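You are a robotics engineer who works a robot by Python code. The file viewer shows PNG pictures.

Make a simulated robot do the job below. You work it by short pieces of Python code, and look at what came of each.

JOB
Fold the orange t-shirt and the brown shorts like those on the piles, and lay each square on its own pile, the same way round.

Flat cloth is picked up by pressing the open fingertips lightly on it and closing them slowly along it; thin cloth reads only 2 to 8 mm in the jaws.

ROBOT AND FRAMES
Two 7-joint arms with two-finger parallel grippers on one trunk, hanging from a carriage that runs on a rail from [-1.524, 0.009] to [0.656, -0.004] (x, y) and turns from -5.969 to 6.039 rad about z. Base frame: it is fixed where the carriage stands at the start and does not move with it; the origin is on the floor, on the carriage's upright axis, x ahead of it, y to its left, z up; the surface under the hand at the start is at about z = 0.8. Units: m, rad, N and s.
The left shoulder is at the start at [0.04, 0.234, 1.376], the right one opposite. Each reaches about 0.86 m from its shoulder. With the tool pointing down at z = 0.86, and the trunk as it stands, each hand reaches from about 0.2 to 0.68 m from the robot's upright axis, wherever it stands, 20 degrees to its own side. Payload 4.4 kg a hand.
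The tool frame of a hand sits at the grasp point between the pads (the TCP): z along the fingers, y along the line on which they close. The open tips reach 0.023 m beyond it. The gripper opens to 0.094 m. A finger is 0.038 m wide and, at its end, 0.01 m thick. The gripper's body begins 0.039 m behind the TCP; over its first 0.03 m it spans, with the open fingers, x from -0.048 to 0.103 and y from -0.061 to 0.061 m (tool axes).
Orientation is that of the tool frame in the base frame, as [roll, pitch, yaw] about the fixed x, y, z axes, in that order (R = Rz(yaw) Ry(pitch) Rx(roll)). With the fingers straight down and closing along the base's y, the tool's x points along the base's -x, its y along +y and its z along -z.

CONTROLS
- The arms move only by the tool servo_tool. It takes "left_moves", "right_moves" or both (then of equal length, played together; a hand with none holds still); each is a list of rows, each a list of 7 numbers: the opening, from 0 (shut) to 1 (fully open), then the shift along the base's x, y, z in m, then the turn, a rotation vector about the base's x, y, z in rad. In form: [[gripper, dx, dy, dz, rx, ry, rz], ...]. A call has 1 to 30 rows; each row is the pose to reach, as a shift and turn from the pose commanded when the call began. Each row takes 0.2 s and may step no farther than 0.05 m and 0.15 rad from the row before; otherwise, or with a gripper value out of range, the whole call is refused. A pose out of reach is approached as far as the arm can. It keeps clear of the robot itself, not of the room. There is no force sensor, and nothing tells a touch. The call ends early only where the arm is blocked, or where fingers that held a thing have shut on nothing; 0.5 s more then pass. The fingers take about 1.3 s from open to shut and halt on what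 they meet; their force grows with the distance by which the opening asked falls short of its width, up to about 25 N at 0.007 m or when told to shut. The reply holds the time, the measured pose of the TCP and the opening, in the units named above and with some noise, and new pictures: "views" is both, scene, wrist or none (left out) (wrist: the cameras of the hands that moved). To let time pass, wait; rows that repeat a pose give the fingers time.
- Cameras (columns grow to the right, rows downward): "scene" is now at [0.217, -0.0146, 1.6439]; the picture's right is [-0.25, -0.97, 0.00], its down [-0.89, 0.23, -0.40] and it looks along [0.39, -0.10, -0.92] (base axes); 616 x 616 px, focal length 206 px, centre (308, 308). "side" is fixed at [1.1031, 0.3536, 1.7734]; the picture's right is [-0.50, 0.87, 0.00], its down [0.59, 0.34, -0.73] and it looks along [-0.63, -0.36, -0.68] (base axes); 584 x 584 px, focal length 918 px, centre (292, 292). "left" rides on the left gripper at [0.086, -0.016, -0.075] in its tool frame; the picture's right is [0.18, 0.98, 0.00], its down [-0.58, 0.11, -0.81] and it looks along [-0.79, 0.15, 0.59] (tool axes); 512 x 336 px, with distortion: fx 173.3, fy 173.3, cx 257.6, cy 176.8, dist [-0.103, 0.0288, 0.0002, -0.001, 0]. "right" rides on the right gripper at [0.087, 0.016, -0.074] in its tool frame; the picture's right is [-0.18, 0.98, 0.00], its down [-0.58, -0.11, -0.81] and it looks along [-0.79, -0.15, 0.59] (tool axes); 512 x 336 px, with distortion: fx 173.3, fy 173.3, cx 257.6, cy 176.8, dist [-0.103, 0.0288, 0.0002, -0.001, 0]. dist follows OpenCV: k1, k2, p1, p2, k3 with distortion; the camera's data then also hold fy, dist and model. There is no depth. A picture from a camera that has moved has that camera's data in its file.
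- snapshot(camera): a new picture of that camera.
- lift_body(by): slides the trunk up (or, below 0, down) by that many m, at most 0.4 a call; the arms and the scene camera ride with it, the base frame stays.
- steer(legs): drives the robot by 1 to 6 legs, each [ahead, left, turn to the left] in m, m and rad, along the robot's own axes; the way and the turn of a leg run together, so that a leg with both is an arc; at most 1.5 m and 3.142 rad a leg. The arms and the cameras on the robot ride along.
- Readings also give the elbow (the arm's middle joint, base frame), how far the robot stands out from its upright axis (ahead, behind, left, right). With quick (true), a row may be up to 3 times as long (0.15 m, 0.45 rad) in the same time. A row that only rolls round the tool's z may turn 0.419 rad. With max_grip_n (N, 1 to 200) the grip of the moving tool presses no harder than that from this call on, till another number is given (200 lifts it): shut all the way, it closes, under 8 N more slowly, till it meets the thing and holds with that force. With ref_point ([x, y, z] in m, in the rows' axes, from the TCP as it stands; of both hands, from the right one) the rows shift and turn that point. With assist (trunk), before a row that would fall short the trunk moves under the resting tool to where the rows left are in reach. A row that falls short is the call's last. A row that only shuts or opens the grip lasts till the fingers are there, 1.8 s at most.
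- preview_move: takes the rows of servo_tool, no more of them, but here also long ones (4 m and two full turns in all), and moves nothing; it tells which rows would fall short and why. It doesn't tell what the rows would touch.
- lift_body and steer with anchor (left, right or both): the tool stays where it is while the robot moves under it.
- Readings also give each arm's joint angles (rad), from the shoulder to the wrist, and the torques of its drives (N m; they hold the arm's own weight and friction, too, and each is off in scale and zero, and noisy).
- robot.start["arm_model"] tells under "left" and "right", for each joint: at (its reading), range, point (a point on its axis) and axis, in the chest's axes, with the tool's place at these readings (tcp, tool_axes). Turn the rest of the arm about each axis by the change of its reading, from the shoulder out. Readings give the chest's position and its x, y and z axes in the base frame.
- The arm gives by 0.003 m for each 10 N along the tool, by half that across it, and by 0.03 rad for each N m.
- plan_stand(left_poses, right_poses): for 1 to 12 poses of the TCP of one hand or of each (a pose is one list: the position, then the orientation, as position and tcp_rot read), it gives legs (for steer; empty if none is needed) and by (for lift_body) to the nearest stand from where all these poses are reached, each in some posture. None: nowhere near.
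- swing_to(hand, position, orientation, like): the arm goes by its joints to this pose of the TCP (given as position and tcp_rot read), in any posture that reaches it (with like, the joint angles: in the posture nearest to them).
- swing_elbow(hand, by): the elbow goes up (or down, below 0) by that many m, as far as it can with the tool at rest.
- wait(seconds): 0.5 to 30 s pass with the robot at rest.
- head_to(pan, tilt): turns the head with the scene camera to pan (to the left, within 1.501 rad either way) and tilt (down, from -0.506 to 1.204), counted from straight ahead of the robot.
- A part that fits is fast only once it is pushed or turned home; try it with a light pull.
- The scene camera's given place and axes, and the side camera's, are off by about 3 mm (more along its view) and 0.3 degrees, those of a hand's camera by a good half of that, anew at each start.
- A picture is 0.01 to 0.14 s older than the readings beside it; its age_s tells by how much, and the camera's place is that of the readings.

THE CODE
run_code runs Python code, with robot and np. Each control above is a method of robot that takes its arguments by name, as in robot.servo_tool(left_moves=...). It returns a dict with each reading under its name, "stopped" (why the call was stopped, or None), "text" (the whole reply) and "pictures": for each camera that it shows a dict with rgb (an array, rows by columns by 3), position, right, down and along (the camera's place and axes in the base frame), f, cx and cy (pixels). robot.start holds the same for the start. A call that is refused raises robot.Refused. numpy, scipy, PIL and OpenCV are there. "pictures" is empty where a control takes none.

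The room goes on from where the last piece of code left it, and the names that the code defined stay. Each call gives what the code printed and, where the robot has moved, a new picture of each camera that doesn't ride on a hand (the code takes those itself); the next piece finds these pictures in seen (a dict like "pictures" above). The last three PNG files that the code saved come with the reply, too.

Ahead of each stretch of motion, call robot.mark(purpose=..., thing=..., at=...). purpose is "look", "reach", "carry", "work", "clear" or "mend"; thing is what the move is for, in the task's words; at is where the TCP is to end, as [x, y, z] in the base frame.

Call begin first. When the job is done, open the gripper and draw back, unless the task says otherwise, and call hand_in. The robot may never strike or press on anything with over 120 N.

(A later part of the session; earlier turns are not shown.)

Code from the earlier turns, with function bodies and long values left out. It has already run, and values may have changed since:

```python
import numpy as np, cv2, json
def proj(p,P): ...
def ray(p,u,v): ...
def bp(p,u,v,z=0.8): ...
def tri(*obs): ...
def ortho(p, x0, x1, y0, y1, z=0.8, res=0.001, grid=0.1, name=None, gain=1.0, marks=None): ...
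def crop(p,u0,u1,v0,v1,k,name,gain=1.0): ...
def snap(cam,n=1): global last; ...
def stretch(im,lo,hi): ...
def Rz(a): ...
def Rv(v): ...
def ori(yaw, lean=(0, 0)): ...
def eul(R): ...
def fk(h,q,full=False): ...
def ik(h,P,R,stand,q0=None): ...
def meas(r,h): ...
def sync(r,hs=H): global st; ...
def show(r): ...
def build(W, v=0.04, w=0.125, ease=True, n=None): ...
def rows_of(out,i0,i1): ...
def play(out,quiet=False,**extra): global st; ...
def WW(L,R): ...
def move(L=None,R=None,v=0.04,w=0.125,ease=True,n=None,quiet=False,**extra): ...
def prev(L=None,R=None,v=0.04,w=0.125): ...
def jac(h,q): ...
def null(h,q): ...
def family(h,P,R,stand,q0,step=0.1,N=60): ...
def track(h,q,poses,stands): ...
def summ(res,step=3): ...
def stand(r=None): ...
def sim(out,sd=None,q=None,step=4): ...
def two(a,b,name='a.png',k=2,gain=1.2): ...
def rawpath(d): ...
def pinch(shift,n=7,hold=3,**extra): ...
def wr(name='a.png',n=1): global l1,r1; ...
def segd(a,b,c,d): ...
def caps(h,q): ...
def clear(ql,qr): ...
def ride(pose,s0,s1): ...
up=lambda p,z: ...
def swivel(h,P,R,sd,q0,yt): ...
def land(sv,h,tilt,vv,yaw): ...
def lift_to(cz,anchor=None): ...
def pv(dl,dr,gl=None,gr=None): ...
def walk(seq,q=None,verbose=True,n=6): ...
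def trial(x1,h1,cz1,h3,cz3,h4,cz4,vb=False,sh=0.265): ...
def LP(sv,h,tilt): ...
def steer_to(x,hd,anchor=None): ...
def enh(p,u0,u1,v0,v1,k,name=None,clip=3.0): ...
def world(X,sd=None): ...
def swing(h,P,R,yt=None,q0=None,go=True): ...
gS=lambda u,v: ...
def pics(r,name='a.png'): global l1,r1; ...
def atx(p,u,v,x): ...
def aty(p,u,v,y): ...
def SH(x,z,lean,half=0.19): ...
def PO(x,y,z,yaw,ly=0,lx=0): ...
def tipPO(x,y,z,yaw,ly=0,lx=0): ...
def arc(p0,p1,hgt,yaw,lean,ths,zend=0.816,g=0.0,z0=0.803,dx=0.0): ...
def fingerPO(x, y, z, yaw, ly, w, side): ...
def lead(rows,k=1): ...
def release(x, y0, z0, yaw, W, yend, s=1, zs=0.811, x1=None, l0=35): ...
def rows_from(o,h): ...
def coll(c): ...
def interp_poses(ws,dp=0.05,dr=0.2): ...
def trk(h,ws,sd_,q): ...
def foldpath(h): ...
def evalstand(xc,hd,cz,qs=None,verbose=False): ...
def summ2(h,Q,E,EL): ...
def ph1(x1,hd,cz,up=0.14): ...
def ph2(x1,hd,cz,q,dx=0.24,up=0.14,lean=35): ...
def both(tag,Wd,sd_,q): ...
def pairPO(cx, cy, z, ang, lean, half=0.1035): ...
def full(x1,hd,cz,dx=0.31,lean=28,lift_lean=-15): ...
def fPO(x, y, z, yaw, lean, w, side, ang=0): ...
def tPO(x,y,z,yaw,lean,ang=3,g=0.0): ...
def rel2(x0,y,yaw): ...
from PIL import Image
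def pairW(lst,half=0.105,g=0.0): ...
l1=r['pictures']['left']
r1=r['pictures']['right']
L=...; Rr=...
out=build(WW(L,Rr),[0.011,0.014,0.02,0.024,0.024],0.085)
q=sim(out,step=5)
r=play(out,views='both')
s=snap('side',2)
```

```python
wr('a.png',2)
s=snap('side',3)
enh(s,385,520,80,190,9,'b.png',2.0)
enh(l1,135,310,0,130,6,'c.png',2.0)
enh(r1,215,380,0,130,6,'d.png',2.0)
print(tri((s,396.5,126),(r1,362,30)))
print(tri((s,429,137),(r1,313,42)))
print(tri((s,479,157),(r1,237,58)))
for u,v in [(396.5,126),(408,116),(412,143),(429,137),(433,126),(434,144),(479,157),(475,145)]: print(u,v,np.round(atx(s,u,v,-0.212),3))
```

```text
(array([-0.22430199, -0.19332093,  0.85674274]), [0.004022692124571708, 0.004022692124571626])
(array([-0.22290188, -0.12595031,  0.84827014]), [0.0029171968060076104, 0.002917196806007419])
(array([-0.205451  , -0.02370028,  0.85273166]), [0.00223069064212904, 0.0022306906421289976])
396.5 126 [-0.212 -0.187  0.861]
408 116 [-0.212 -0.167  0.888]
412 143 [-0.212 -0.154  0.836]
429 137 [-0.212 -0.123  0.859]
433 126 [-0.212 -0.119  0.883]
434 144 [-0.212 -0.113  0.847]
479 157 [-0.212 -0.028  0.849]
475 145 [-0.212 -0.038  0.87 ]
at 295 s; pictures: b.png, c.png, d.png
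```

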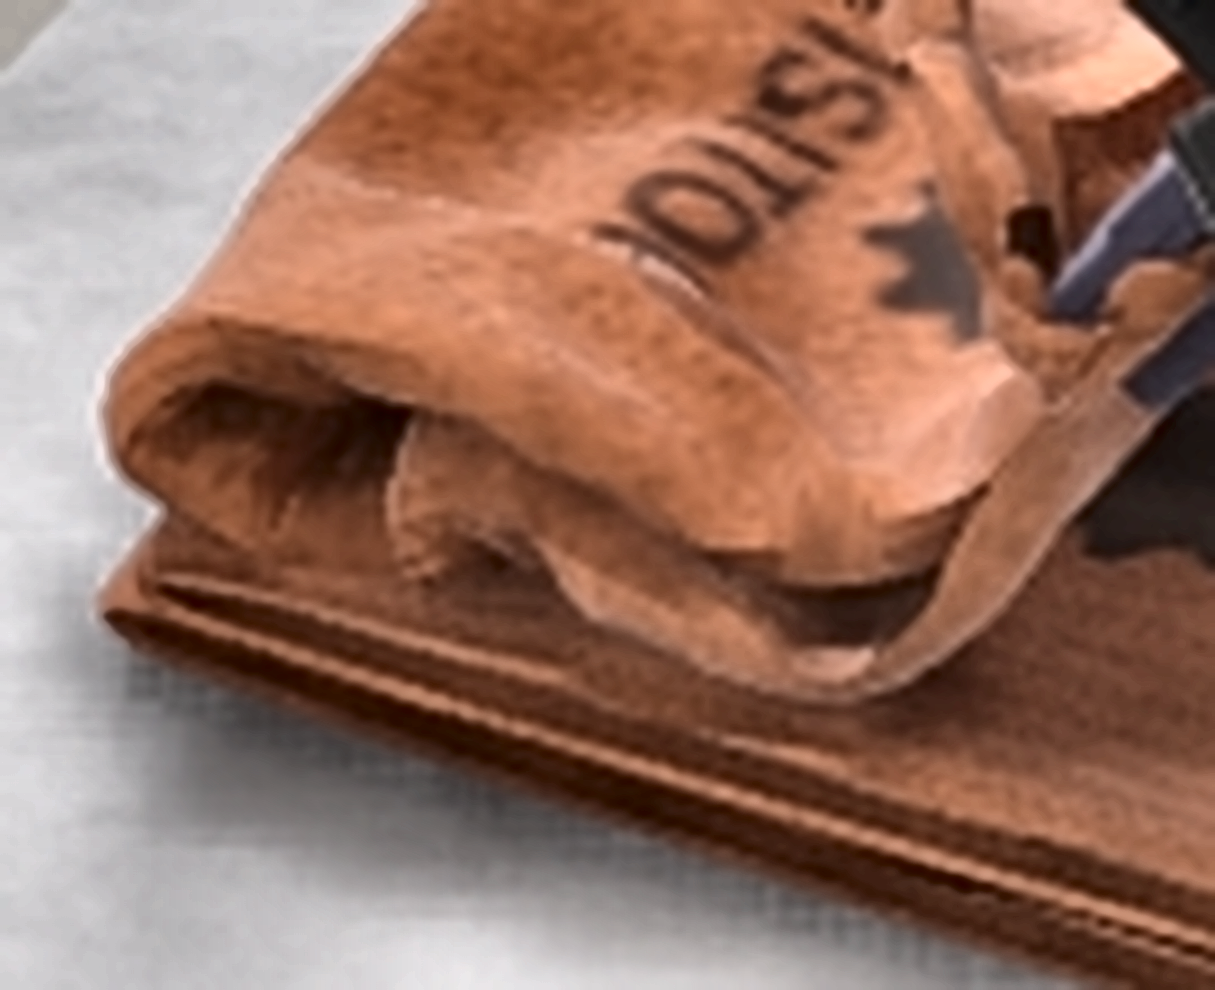

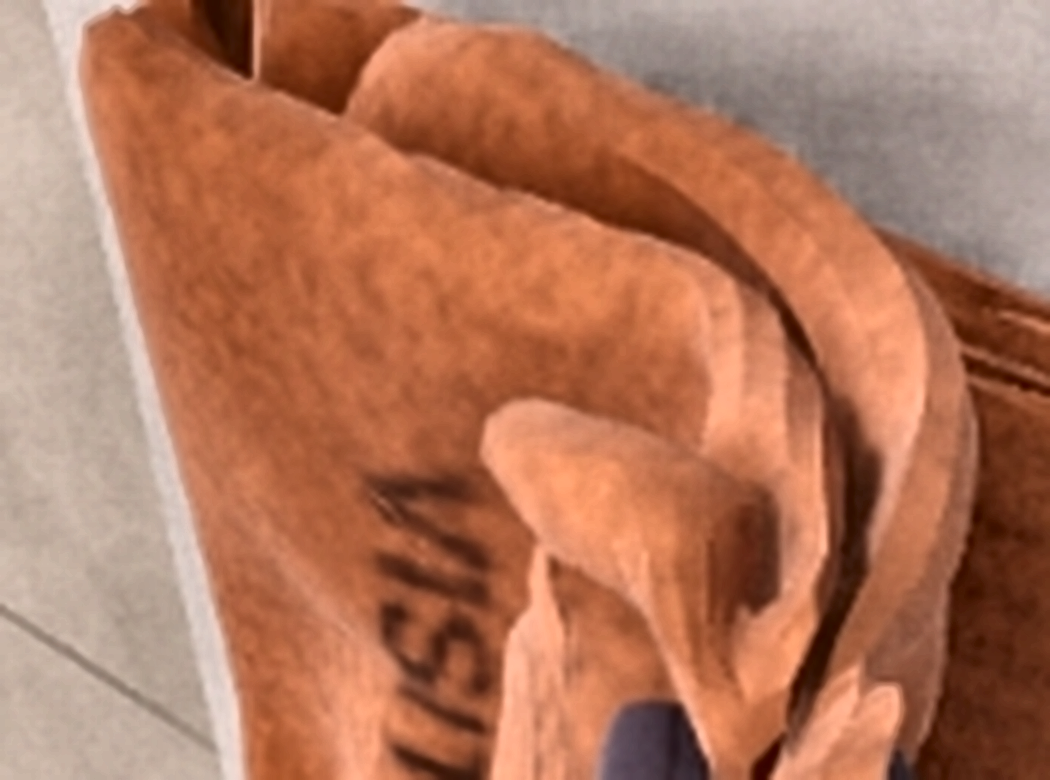

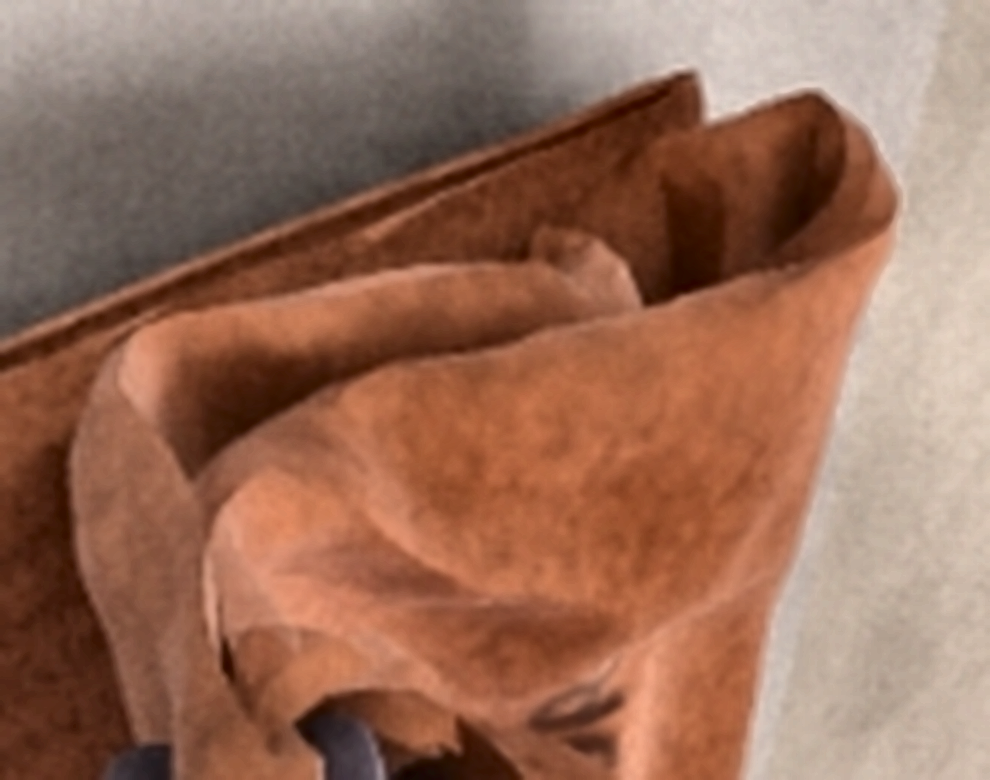

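```python
L,Rr=pairW([(-0.343,0.035,0.932,90,-36),(-0.343,0.052,0.925,90,-38)])
r=move(L,Rr,v=0.012,views='wrist')
pics(r,'a.png')
s=snap('side',2)
enh(s,380,584,40,200,6,'b.png',2.0)
```

```text
rows 6 wall 43.8
t 296.3 stopped None base [-0.3529, 0.0031, 1.569] chest z 1.6282
  left [-0.4484  0.0662  0.9434] err mm [-0.4  0.   0.3] rot err [-0.     0.002 -0.001] w 0.0104 q [0.361, 0.372, -1.81, 1.347, 1.114, -1.068, -0.412] tau [5.27, 0.44, 0.36, 4.74, 0.34, -0.62, 0.16]
  right [-0.2375  0.0661  0.9441] err mm [ 0.5 -0.1  1. ] rot err [ 0.006 -0.003 -0.002] w 0.0083 q [0.44, 0.382, -1.941, 1.37, 1.175, -0.984, -0.374] tau [6.95, 3.96, 2.59, 5.46, 0.61, -0.38, 0.3]
at 297 s; pictures: scene, side, a.png, b.png
```

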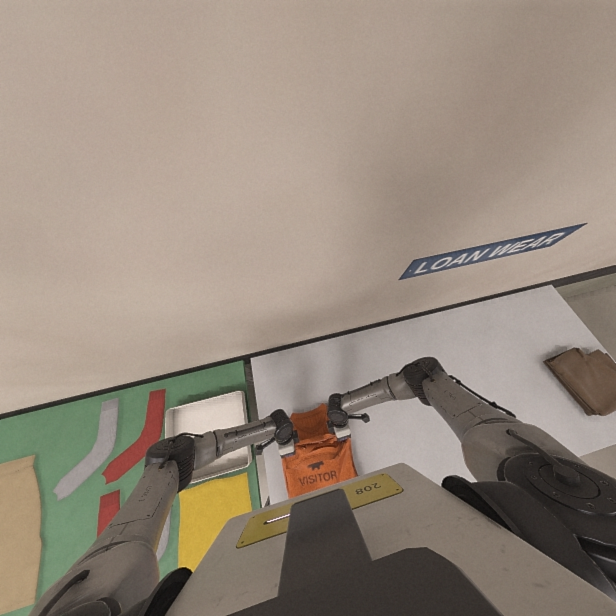

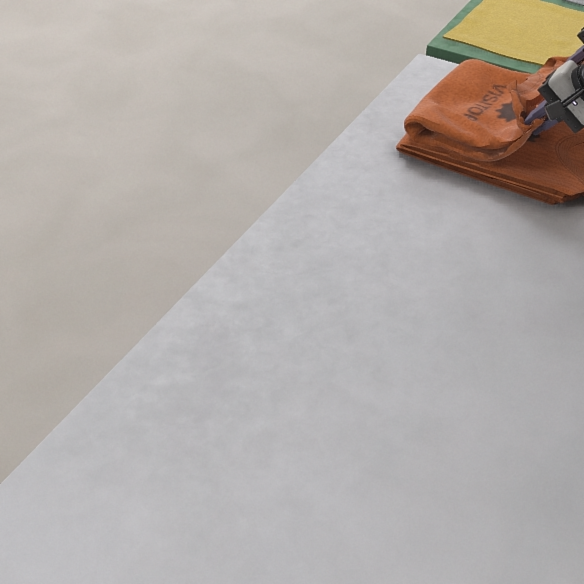

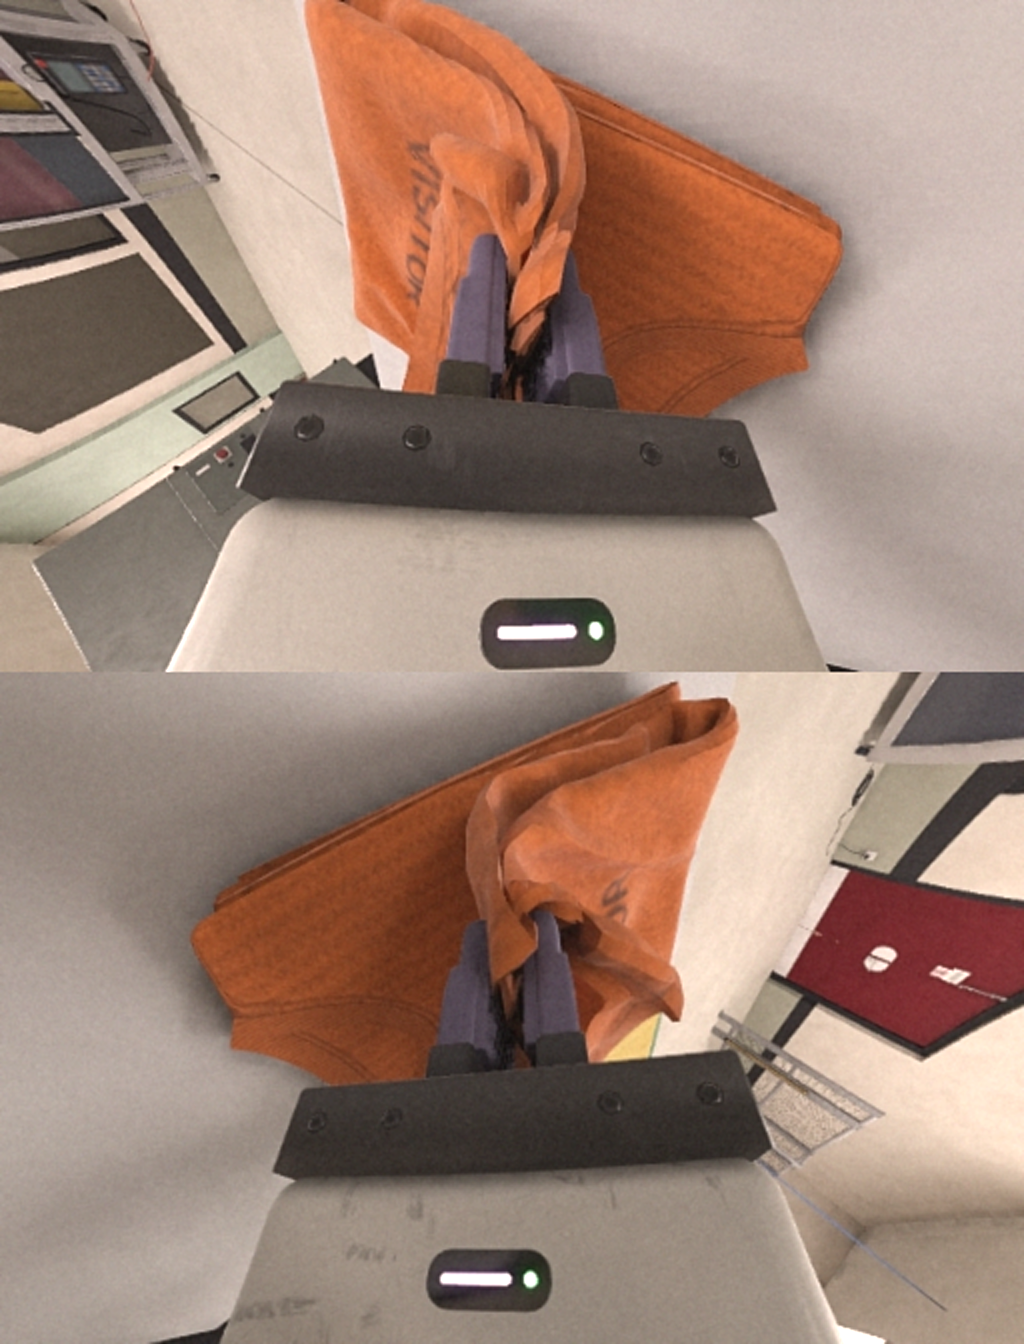

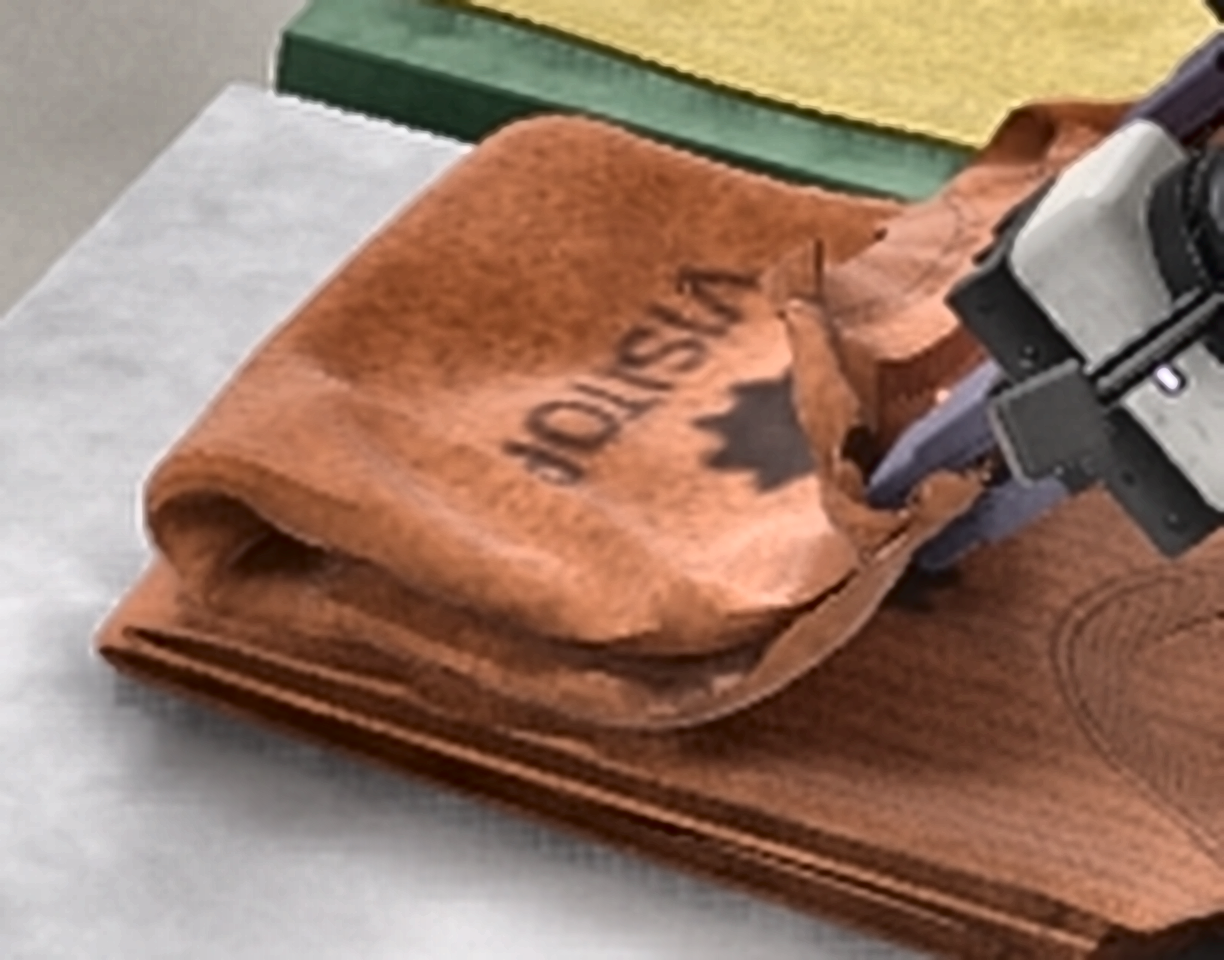

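```python
sc=snap('scene',4)
ortho(sc,-0.56,-0.14,-0.16,0.24,0.86,0.0005,0.05,'b.png',gain=1.1)
wr('a.png',1)
print(tri((s,404,123),(r1,367,20)))
ortho(r1,-0.40,-0.14,-0.25,0.24,0.845,0.0005,0.05,'c.png')
ortho(l1,-0.56,-0.30,-0.25,0.24,0.845,0.0005,0.05,'d.png')
```

```text
(array([-0.21815394, -0.1761098 ,  0.86910112]), [0.0014865541242806393, 0.0014865541242803828])
at 297 s; pictures: a.png, c.png, d.png
```

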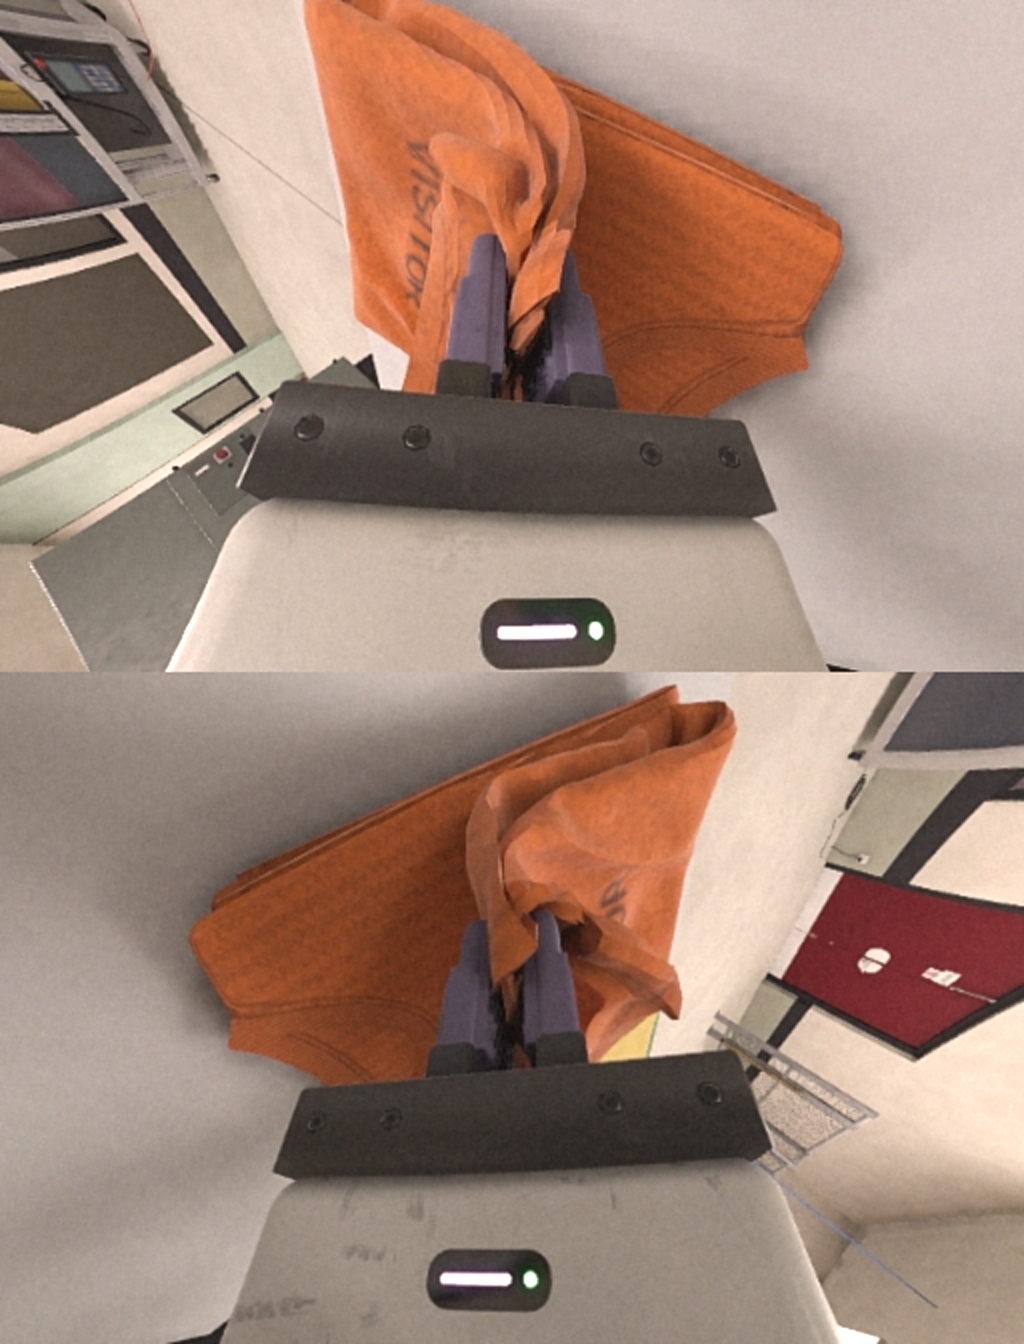

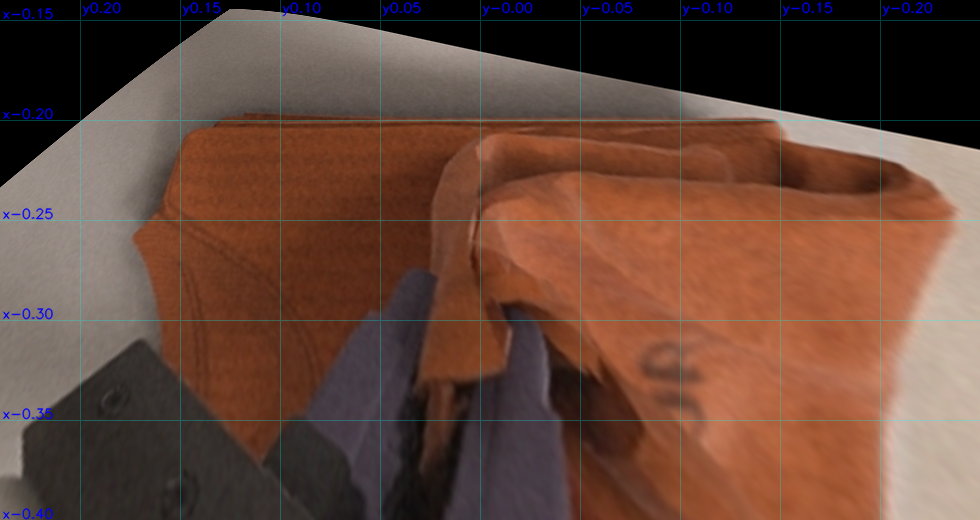

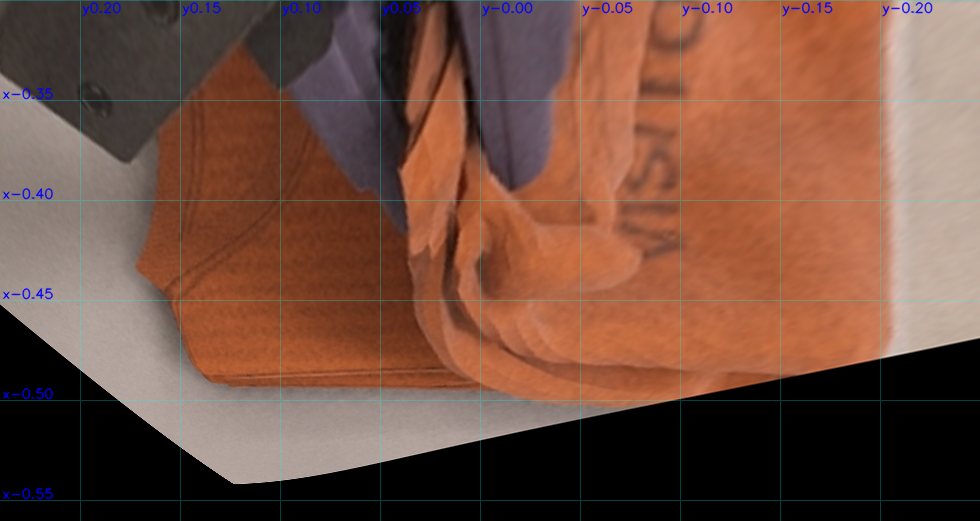

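```python
L,Rr=pairW([(-0.342,0.063,0.892,90,-39),(-0.341,0.069,0.860,90,-40)])
r=move(L,Rr,v=0.014,views='wrist')
pics(r,'a.png')
s=snap('side',2)
enh(s,380,584,40,215,6,'b.png',2.0)
```

```text
rows 7 wall 55.6
t 298.6 stopped None base [-0.3529, 0.0031, 1.569] chest z 1.6283
  left [-0.4459  0.0838  0.8781] err mm [0.1 0.  0.5] rot err [-0.001 -0.002 -0.002] w 0.0104 q [0.302, 0.199, -1.745, 0.899, 1.264, -1.018, -0.735] tau [4.17, -0.54, -0.08, 2.89, -0.01, -0.57, 0.12]
  right [-0.2362  0.084   0.879 ] err mm [-0.2  0.2  1.4] rot err [ 0.006 -0.003  0.   ] w 0.0083 q [0.356, 0.23, -1.868, 0.939, 1.349, -0.955, -0.71] tau [6.55, 2.09, 1.65, 3.57, 0.29, -0.37, 0.32]
at 299 s; pictures: scene, side, a.png, b.png
```

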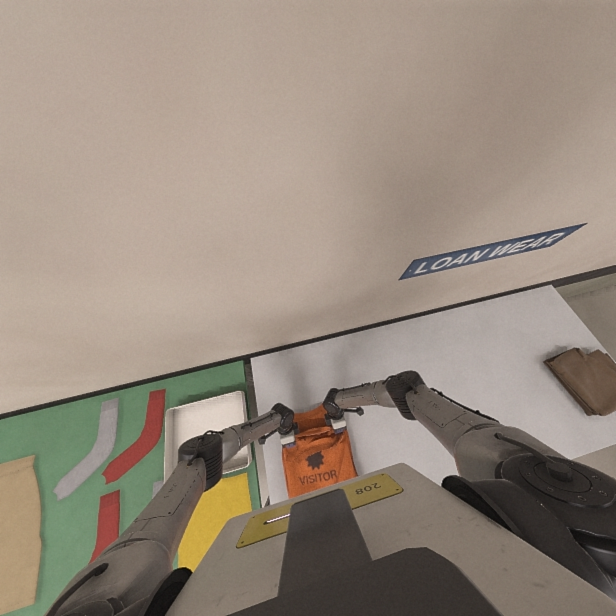

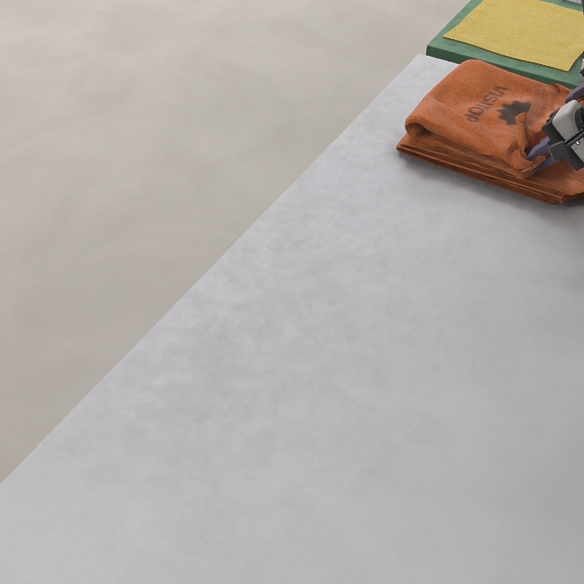

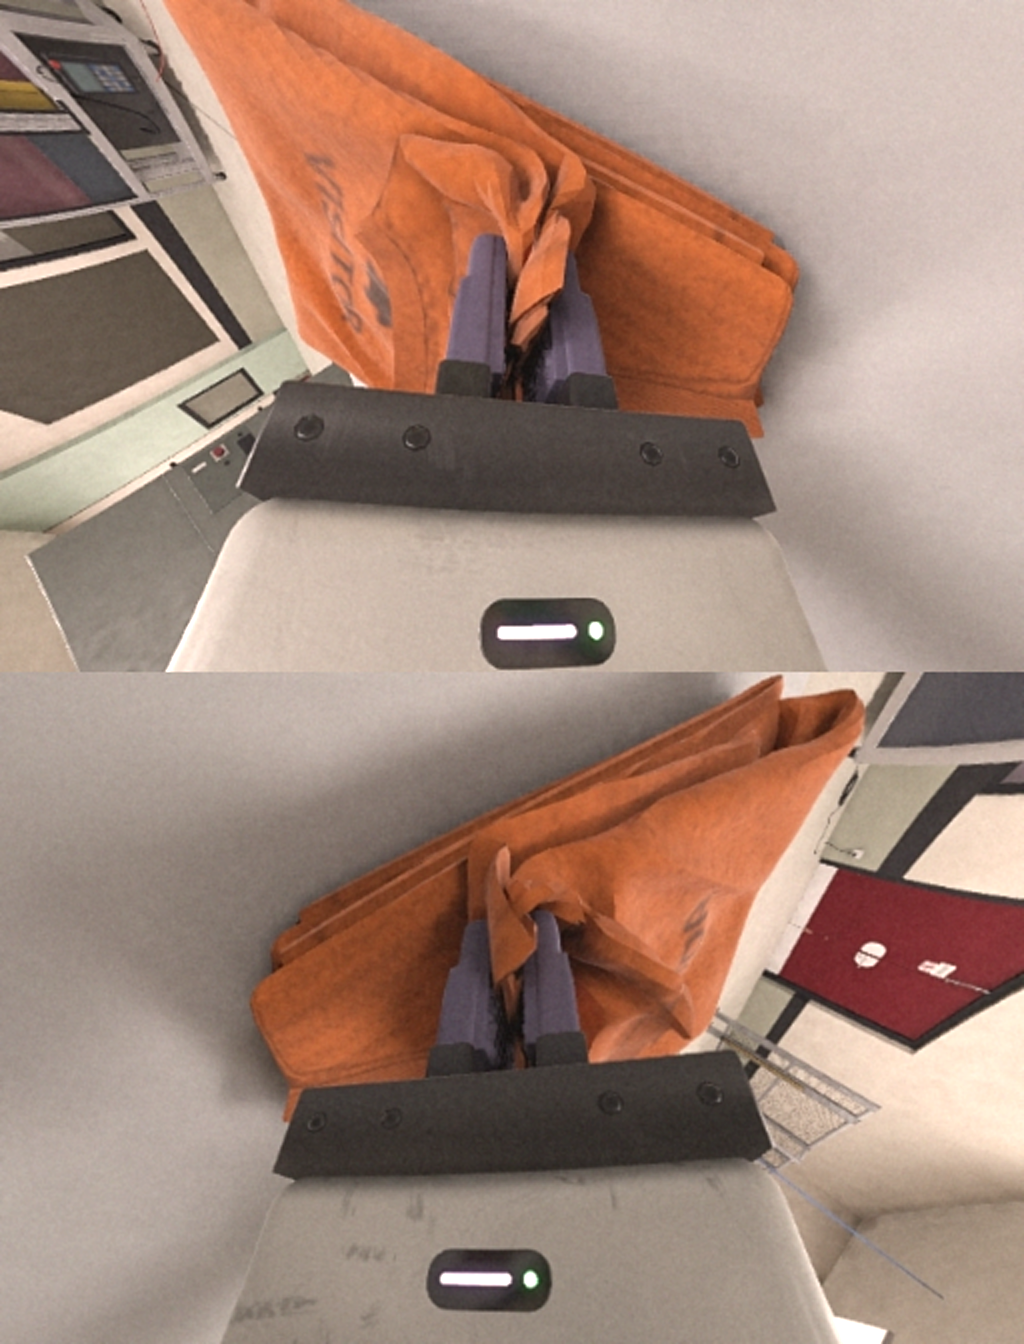

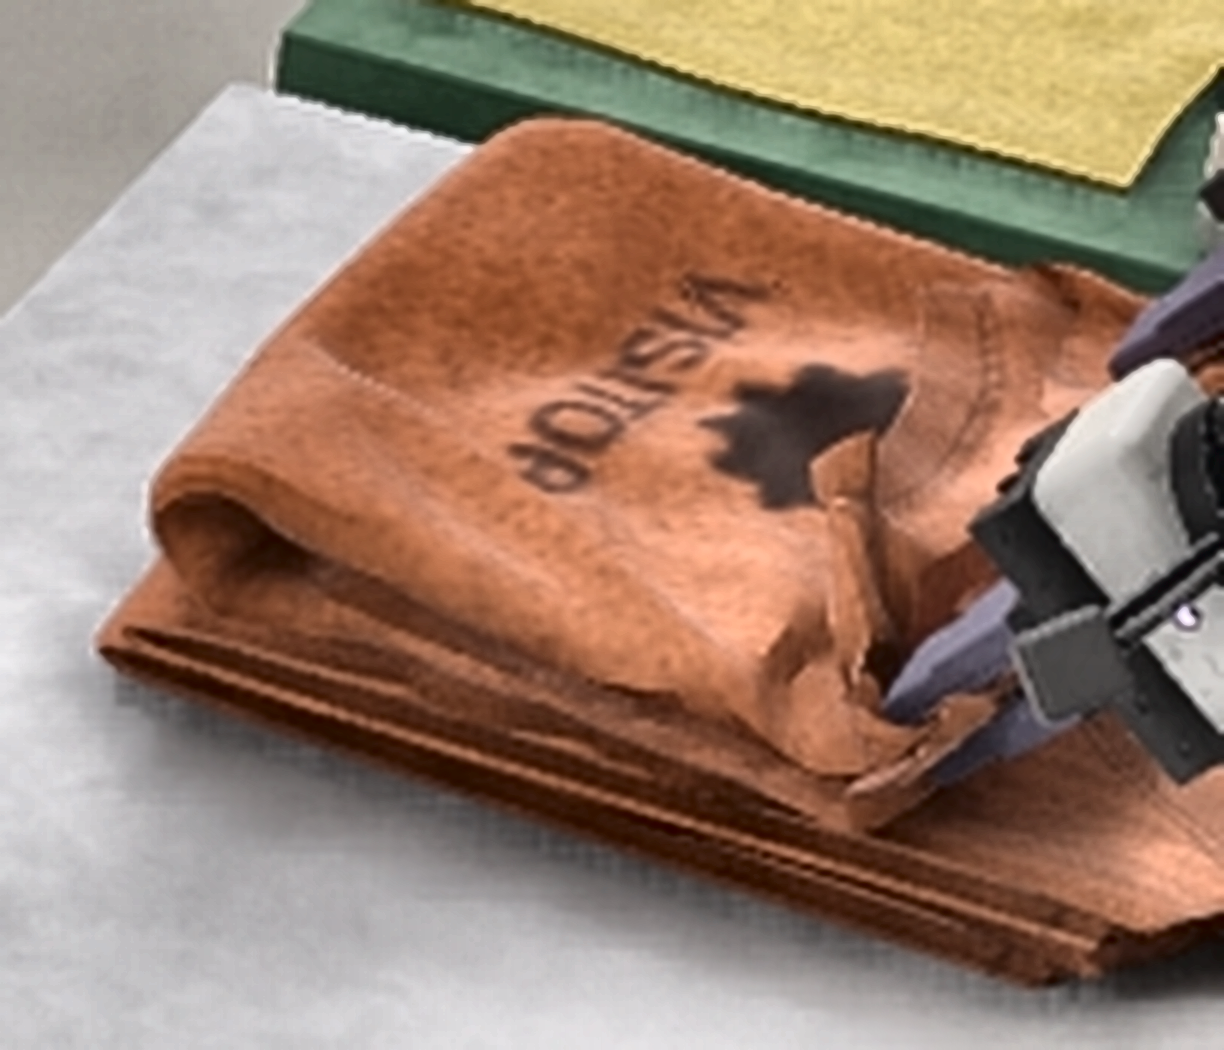

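```python
robot.mark(purpose='clear',thing='orange t-shirt: let go on the pile',at=[-0.446,0.02,0.95])
def rel3(x,yaw):
    rows=[]
    for w,ln,y,z in [(0.012,-40,0.0735,0.8565),(0.022,-40,0.078,0.856),(0.035,-40,0.086,0.856),(0.048,-39,0.096,0.858),(0.05,-36,0.106,0.868),(0.05,-31,0.108,0.888),(0.045,-24,0.098,0.908),(0.034,-16,0.075,0.922),(0.022,-8,0.045,0.928),(0.01,0,0.018,0.929),(0.004,6,0.0,0.928)]:
        rows.append(fingerPO(x,y,z,yaw,ln,w,1))
    return lead(rows)
out=rawpath({'left':rel3(-0.446,0),'right':rel3(-0.236,180)})
q=sim(out,step=5); print(clear(q['left'],q['right']))
r=play(out,views='both')
wr('a.png',2)
s=snap('side',3)
enh(s,380,584,40,215,6,'b.png',2.0)
sc=snap('scene',3)
ortho(sc,-0.56,-0.14,-0.16,0.24,0.86,0.0005,0.05,'c.png',gain=1.1)
```

```text
left N 11 max err 0.0002 max elbow y 0.168 min elbow z 1.27 
   qmin [ 0.13  0.19 -1.94  0.89 -0.13 -1.18 -0.73] 
   qmax [ 0.38  0.43 -1.74  1.6   1.26 -1.    0.39]
    0 [ 0.3   0.19 -1.74  0.89  1.26 -1.02 -0.73] err 0.0 elbow [-0.629  0.147  1.27 ]
    5 [ 0.38  0.33 -1.81  1.26  1.03 -1.01 -0.4 ] err 0.0 elbow [-0.68   0.168  1.287]
    10 [ 0.13  0.42 -1.94  1.58 -0.13 -1.18  0.39] err 0.0 elbow [-0.712  0.076  1.276]
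right N 11 max err 0.0003 max elbow y 0.186 min elbow z 1.277 
   qmin [ 0.2   0.23 -2.04  0.93 -0.12 -1.16 -0.73] 
   qmax [ 0.46  0.46 -1.86  1.62  1.36 -0.92  0.47]
    0 [ 0.36  0.23 -1.86  0.93  1.36 -0.96 -0.73] err 0.0 elbow [-0.061  0.16   1.277]
    5 [ 0.45  0.36 -1.94  1.29  1.11 -0.92 -0.38] err 0.0 elbow [-0.013  0.186  1.299]
    10 [ 0.2   0.45 -2.04  1.6  -0.12 -1.16  0.47] err 0.0 elbow [0.018 0.094 1.282]
(0.09, 0.241)
rows 11 wall 153.6
t 306.8 stopped None base [-0.3529, 0.0031, 1.569] chest z 1.6282
  left [-0.4462 -0.0042  0.9508] err mm [-0.2  0.2  0.1] rot err [-0.003 -0.002  0.004] w 0.0034 q [0.122, 0.426, -1.929, 1.581, -0.138, -1.175, 0.384] tau [-1.16, 0.22, -1.96, 5.12, -0.07, -0.12, 0.14]
  right [-0.2353 -0.004   0.9512] err mm [0.7 0.4 0.5] rot err [ 0.002 -0.005 -0.004] w 0.0034 q [0.192, 0.442, -2.035, 1.602, -0.12, -1.173, 0.469] tau [0.49, 3.26, 0.45, 6.49, 0.29, -0.09, 0.28]
at 307 s; pictures: scene, side, a.png, b.png, c.png
```

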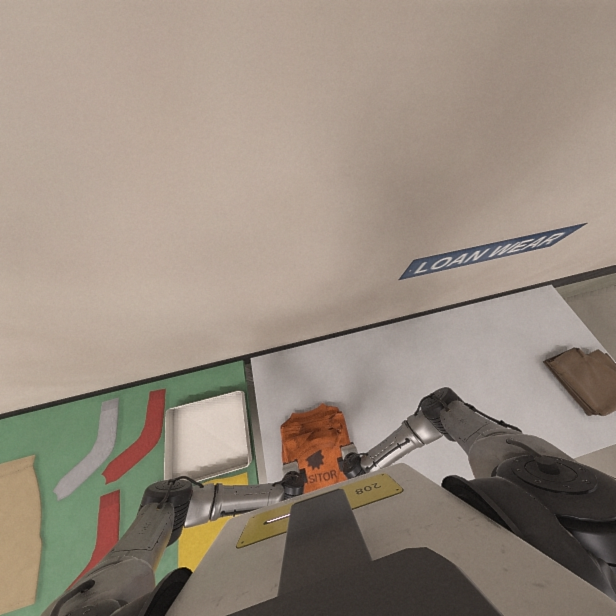

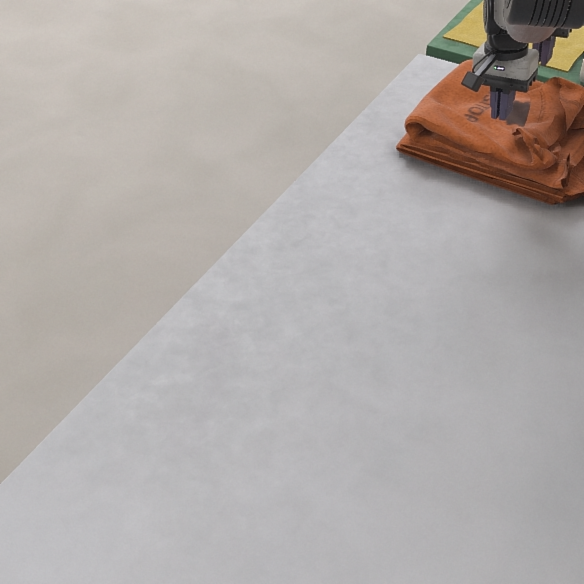

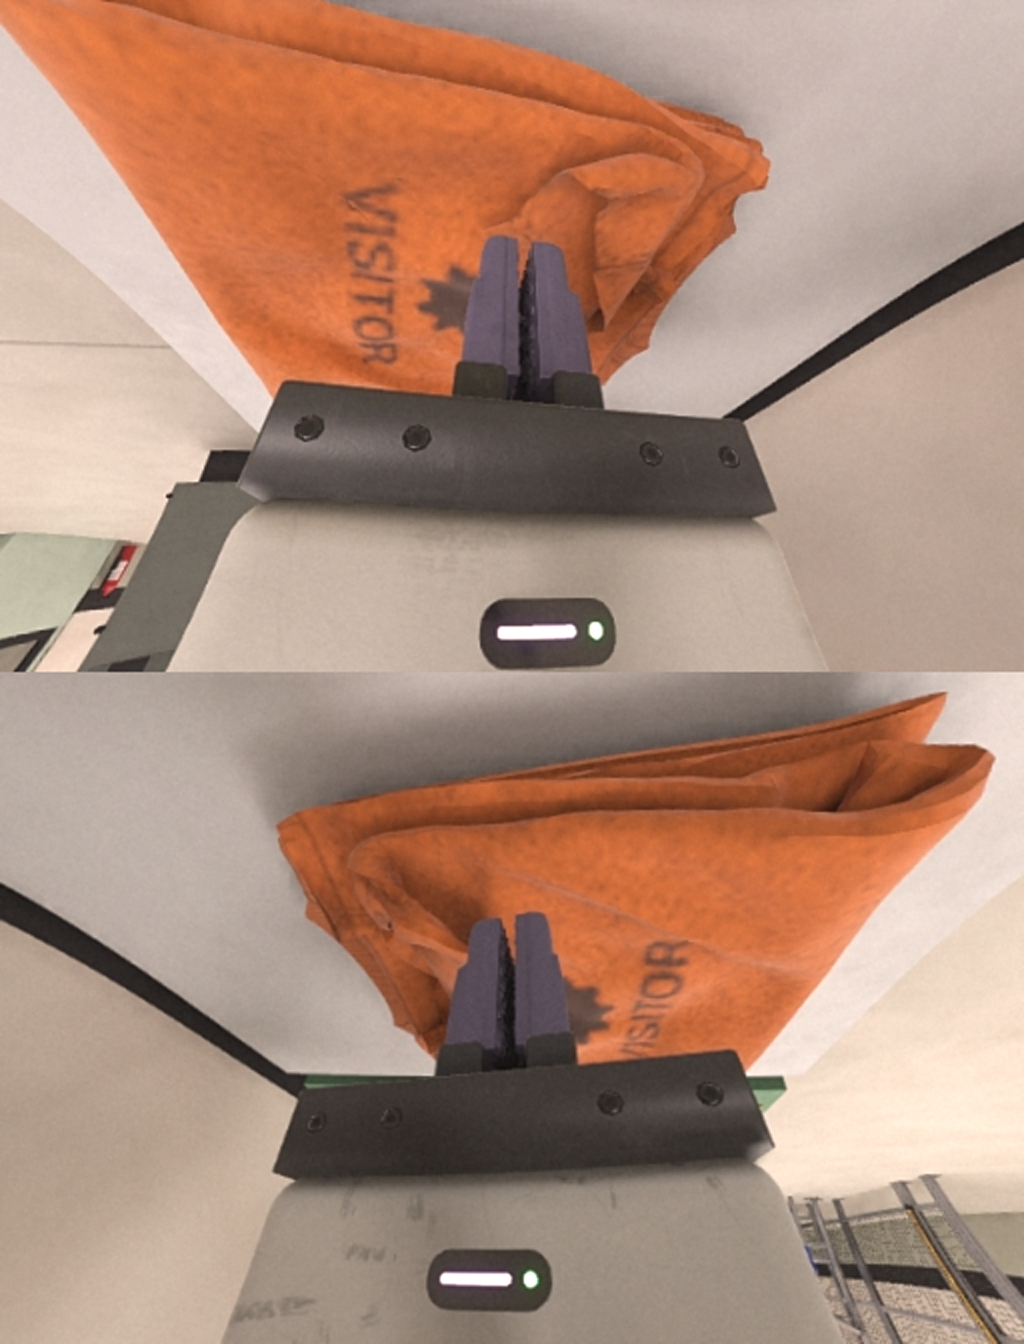

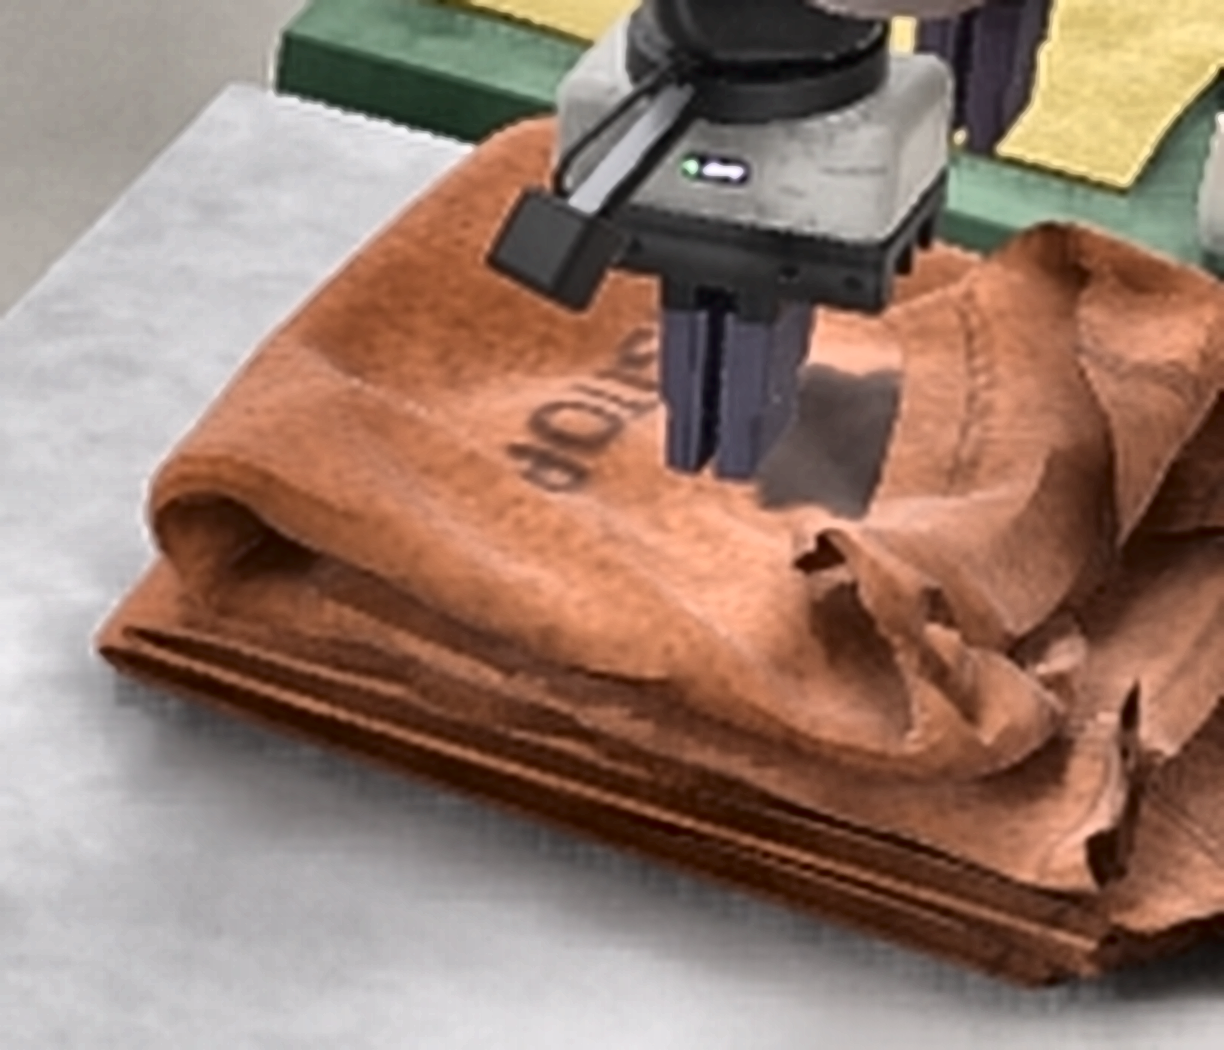

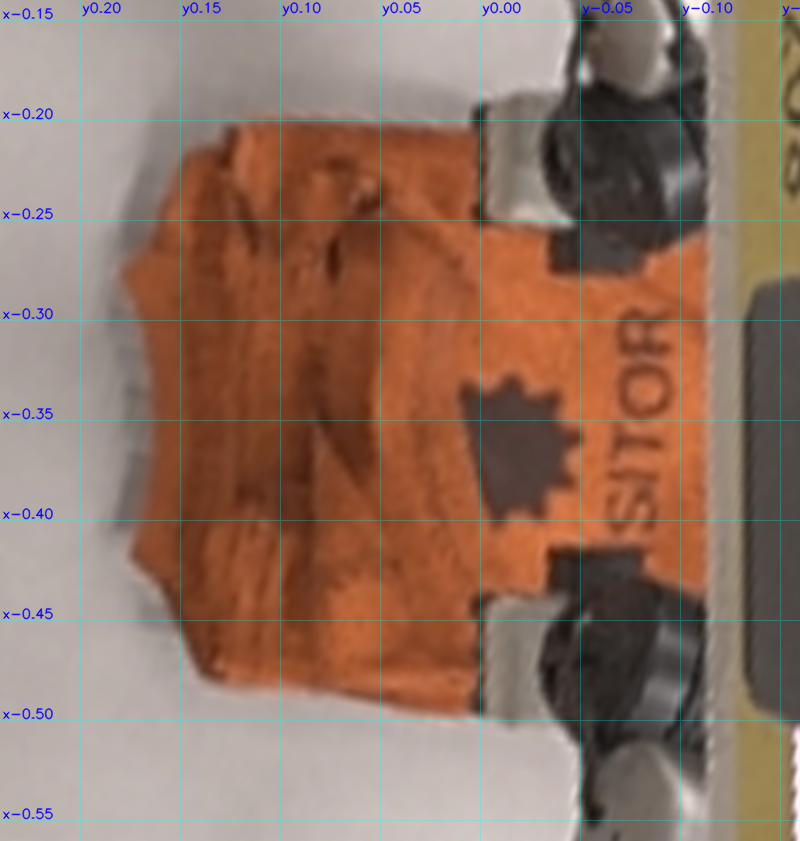

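```python
import cv2
def samp(p,X,Y,Z):
    P=np.stack([X,Y,Z],-1)-np.array(p['position'])
    x=P@np.array(p['right']); y=P@np.array(p['down']); z=P@np.array(p['along'])
    x=x/z; y=y/z
    if 'dist' in p and p['dist'] is not None:
        k1,k2,p1,p2,k3=p['dist']; r2=x*x+y*y; f=1+k1*r2+k2*r2*r2+k3*r2**3
        x,y=x*f+2*p1*x*y+p2*(r2+2*x*x), y*f+p1*(r2+2*y*y)+2*p2*x*y
    u=p['f']*x+p['cx']; v=p.get('fy',p['f'])*y+p['cy']
    return u,v
print(samp(r1,np.array([-0.3]),np.array([-0.07]),np.array([0.86])), proj(r1,np.array([-0.3,-0.07,0.86])))
ims=[]
for z in (0.85,0.858,0.866):
    row=[]
    for p in (l1,r1,s,sc):
        ortho(p,-0.45,-0.25,-0.12,0.06,z,0.0005,0.05,'t.png')
        row.append(np.array(Image.open('t.png').convert('RGB')))
    ims.append(np.hstack(row))
Image.fromarray(np.vstack(ims)).save('b.png')
enh(l1,200,400,30,200,5,'c.png',2.5)
enh(r1,125,300,50,200,6,'d.png',2.5)
```

```text
(array([328.92902699]), array([139.35272729])) [328.92902699 139.35272729]
at 307 s; pictures: b.png, c.png, d.png
```

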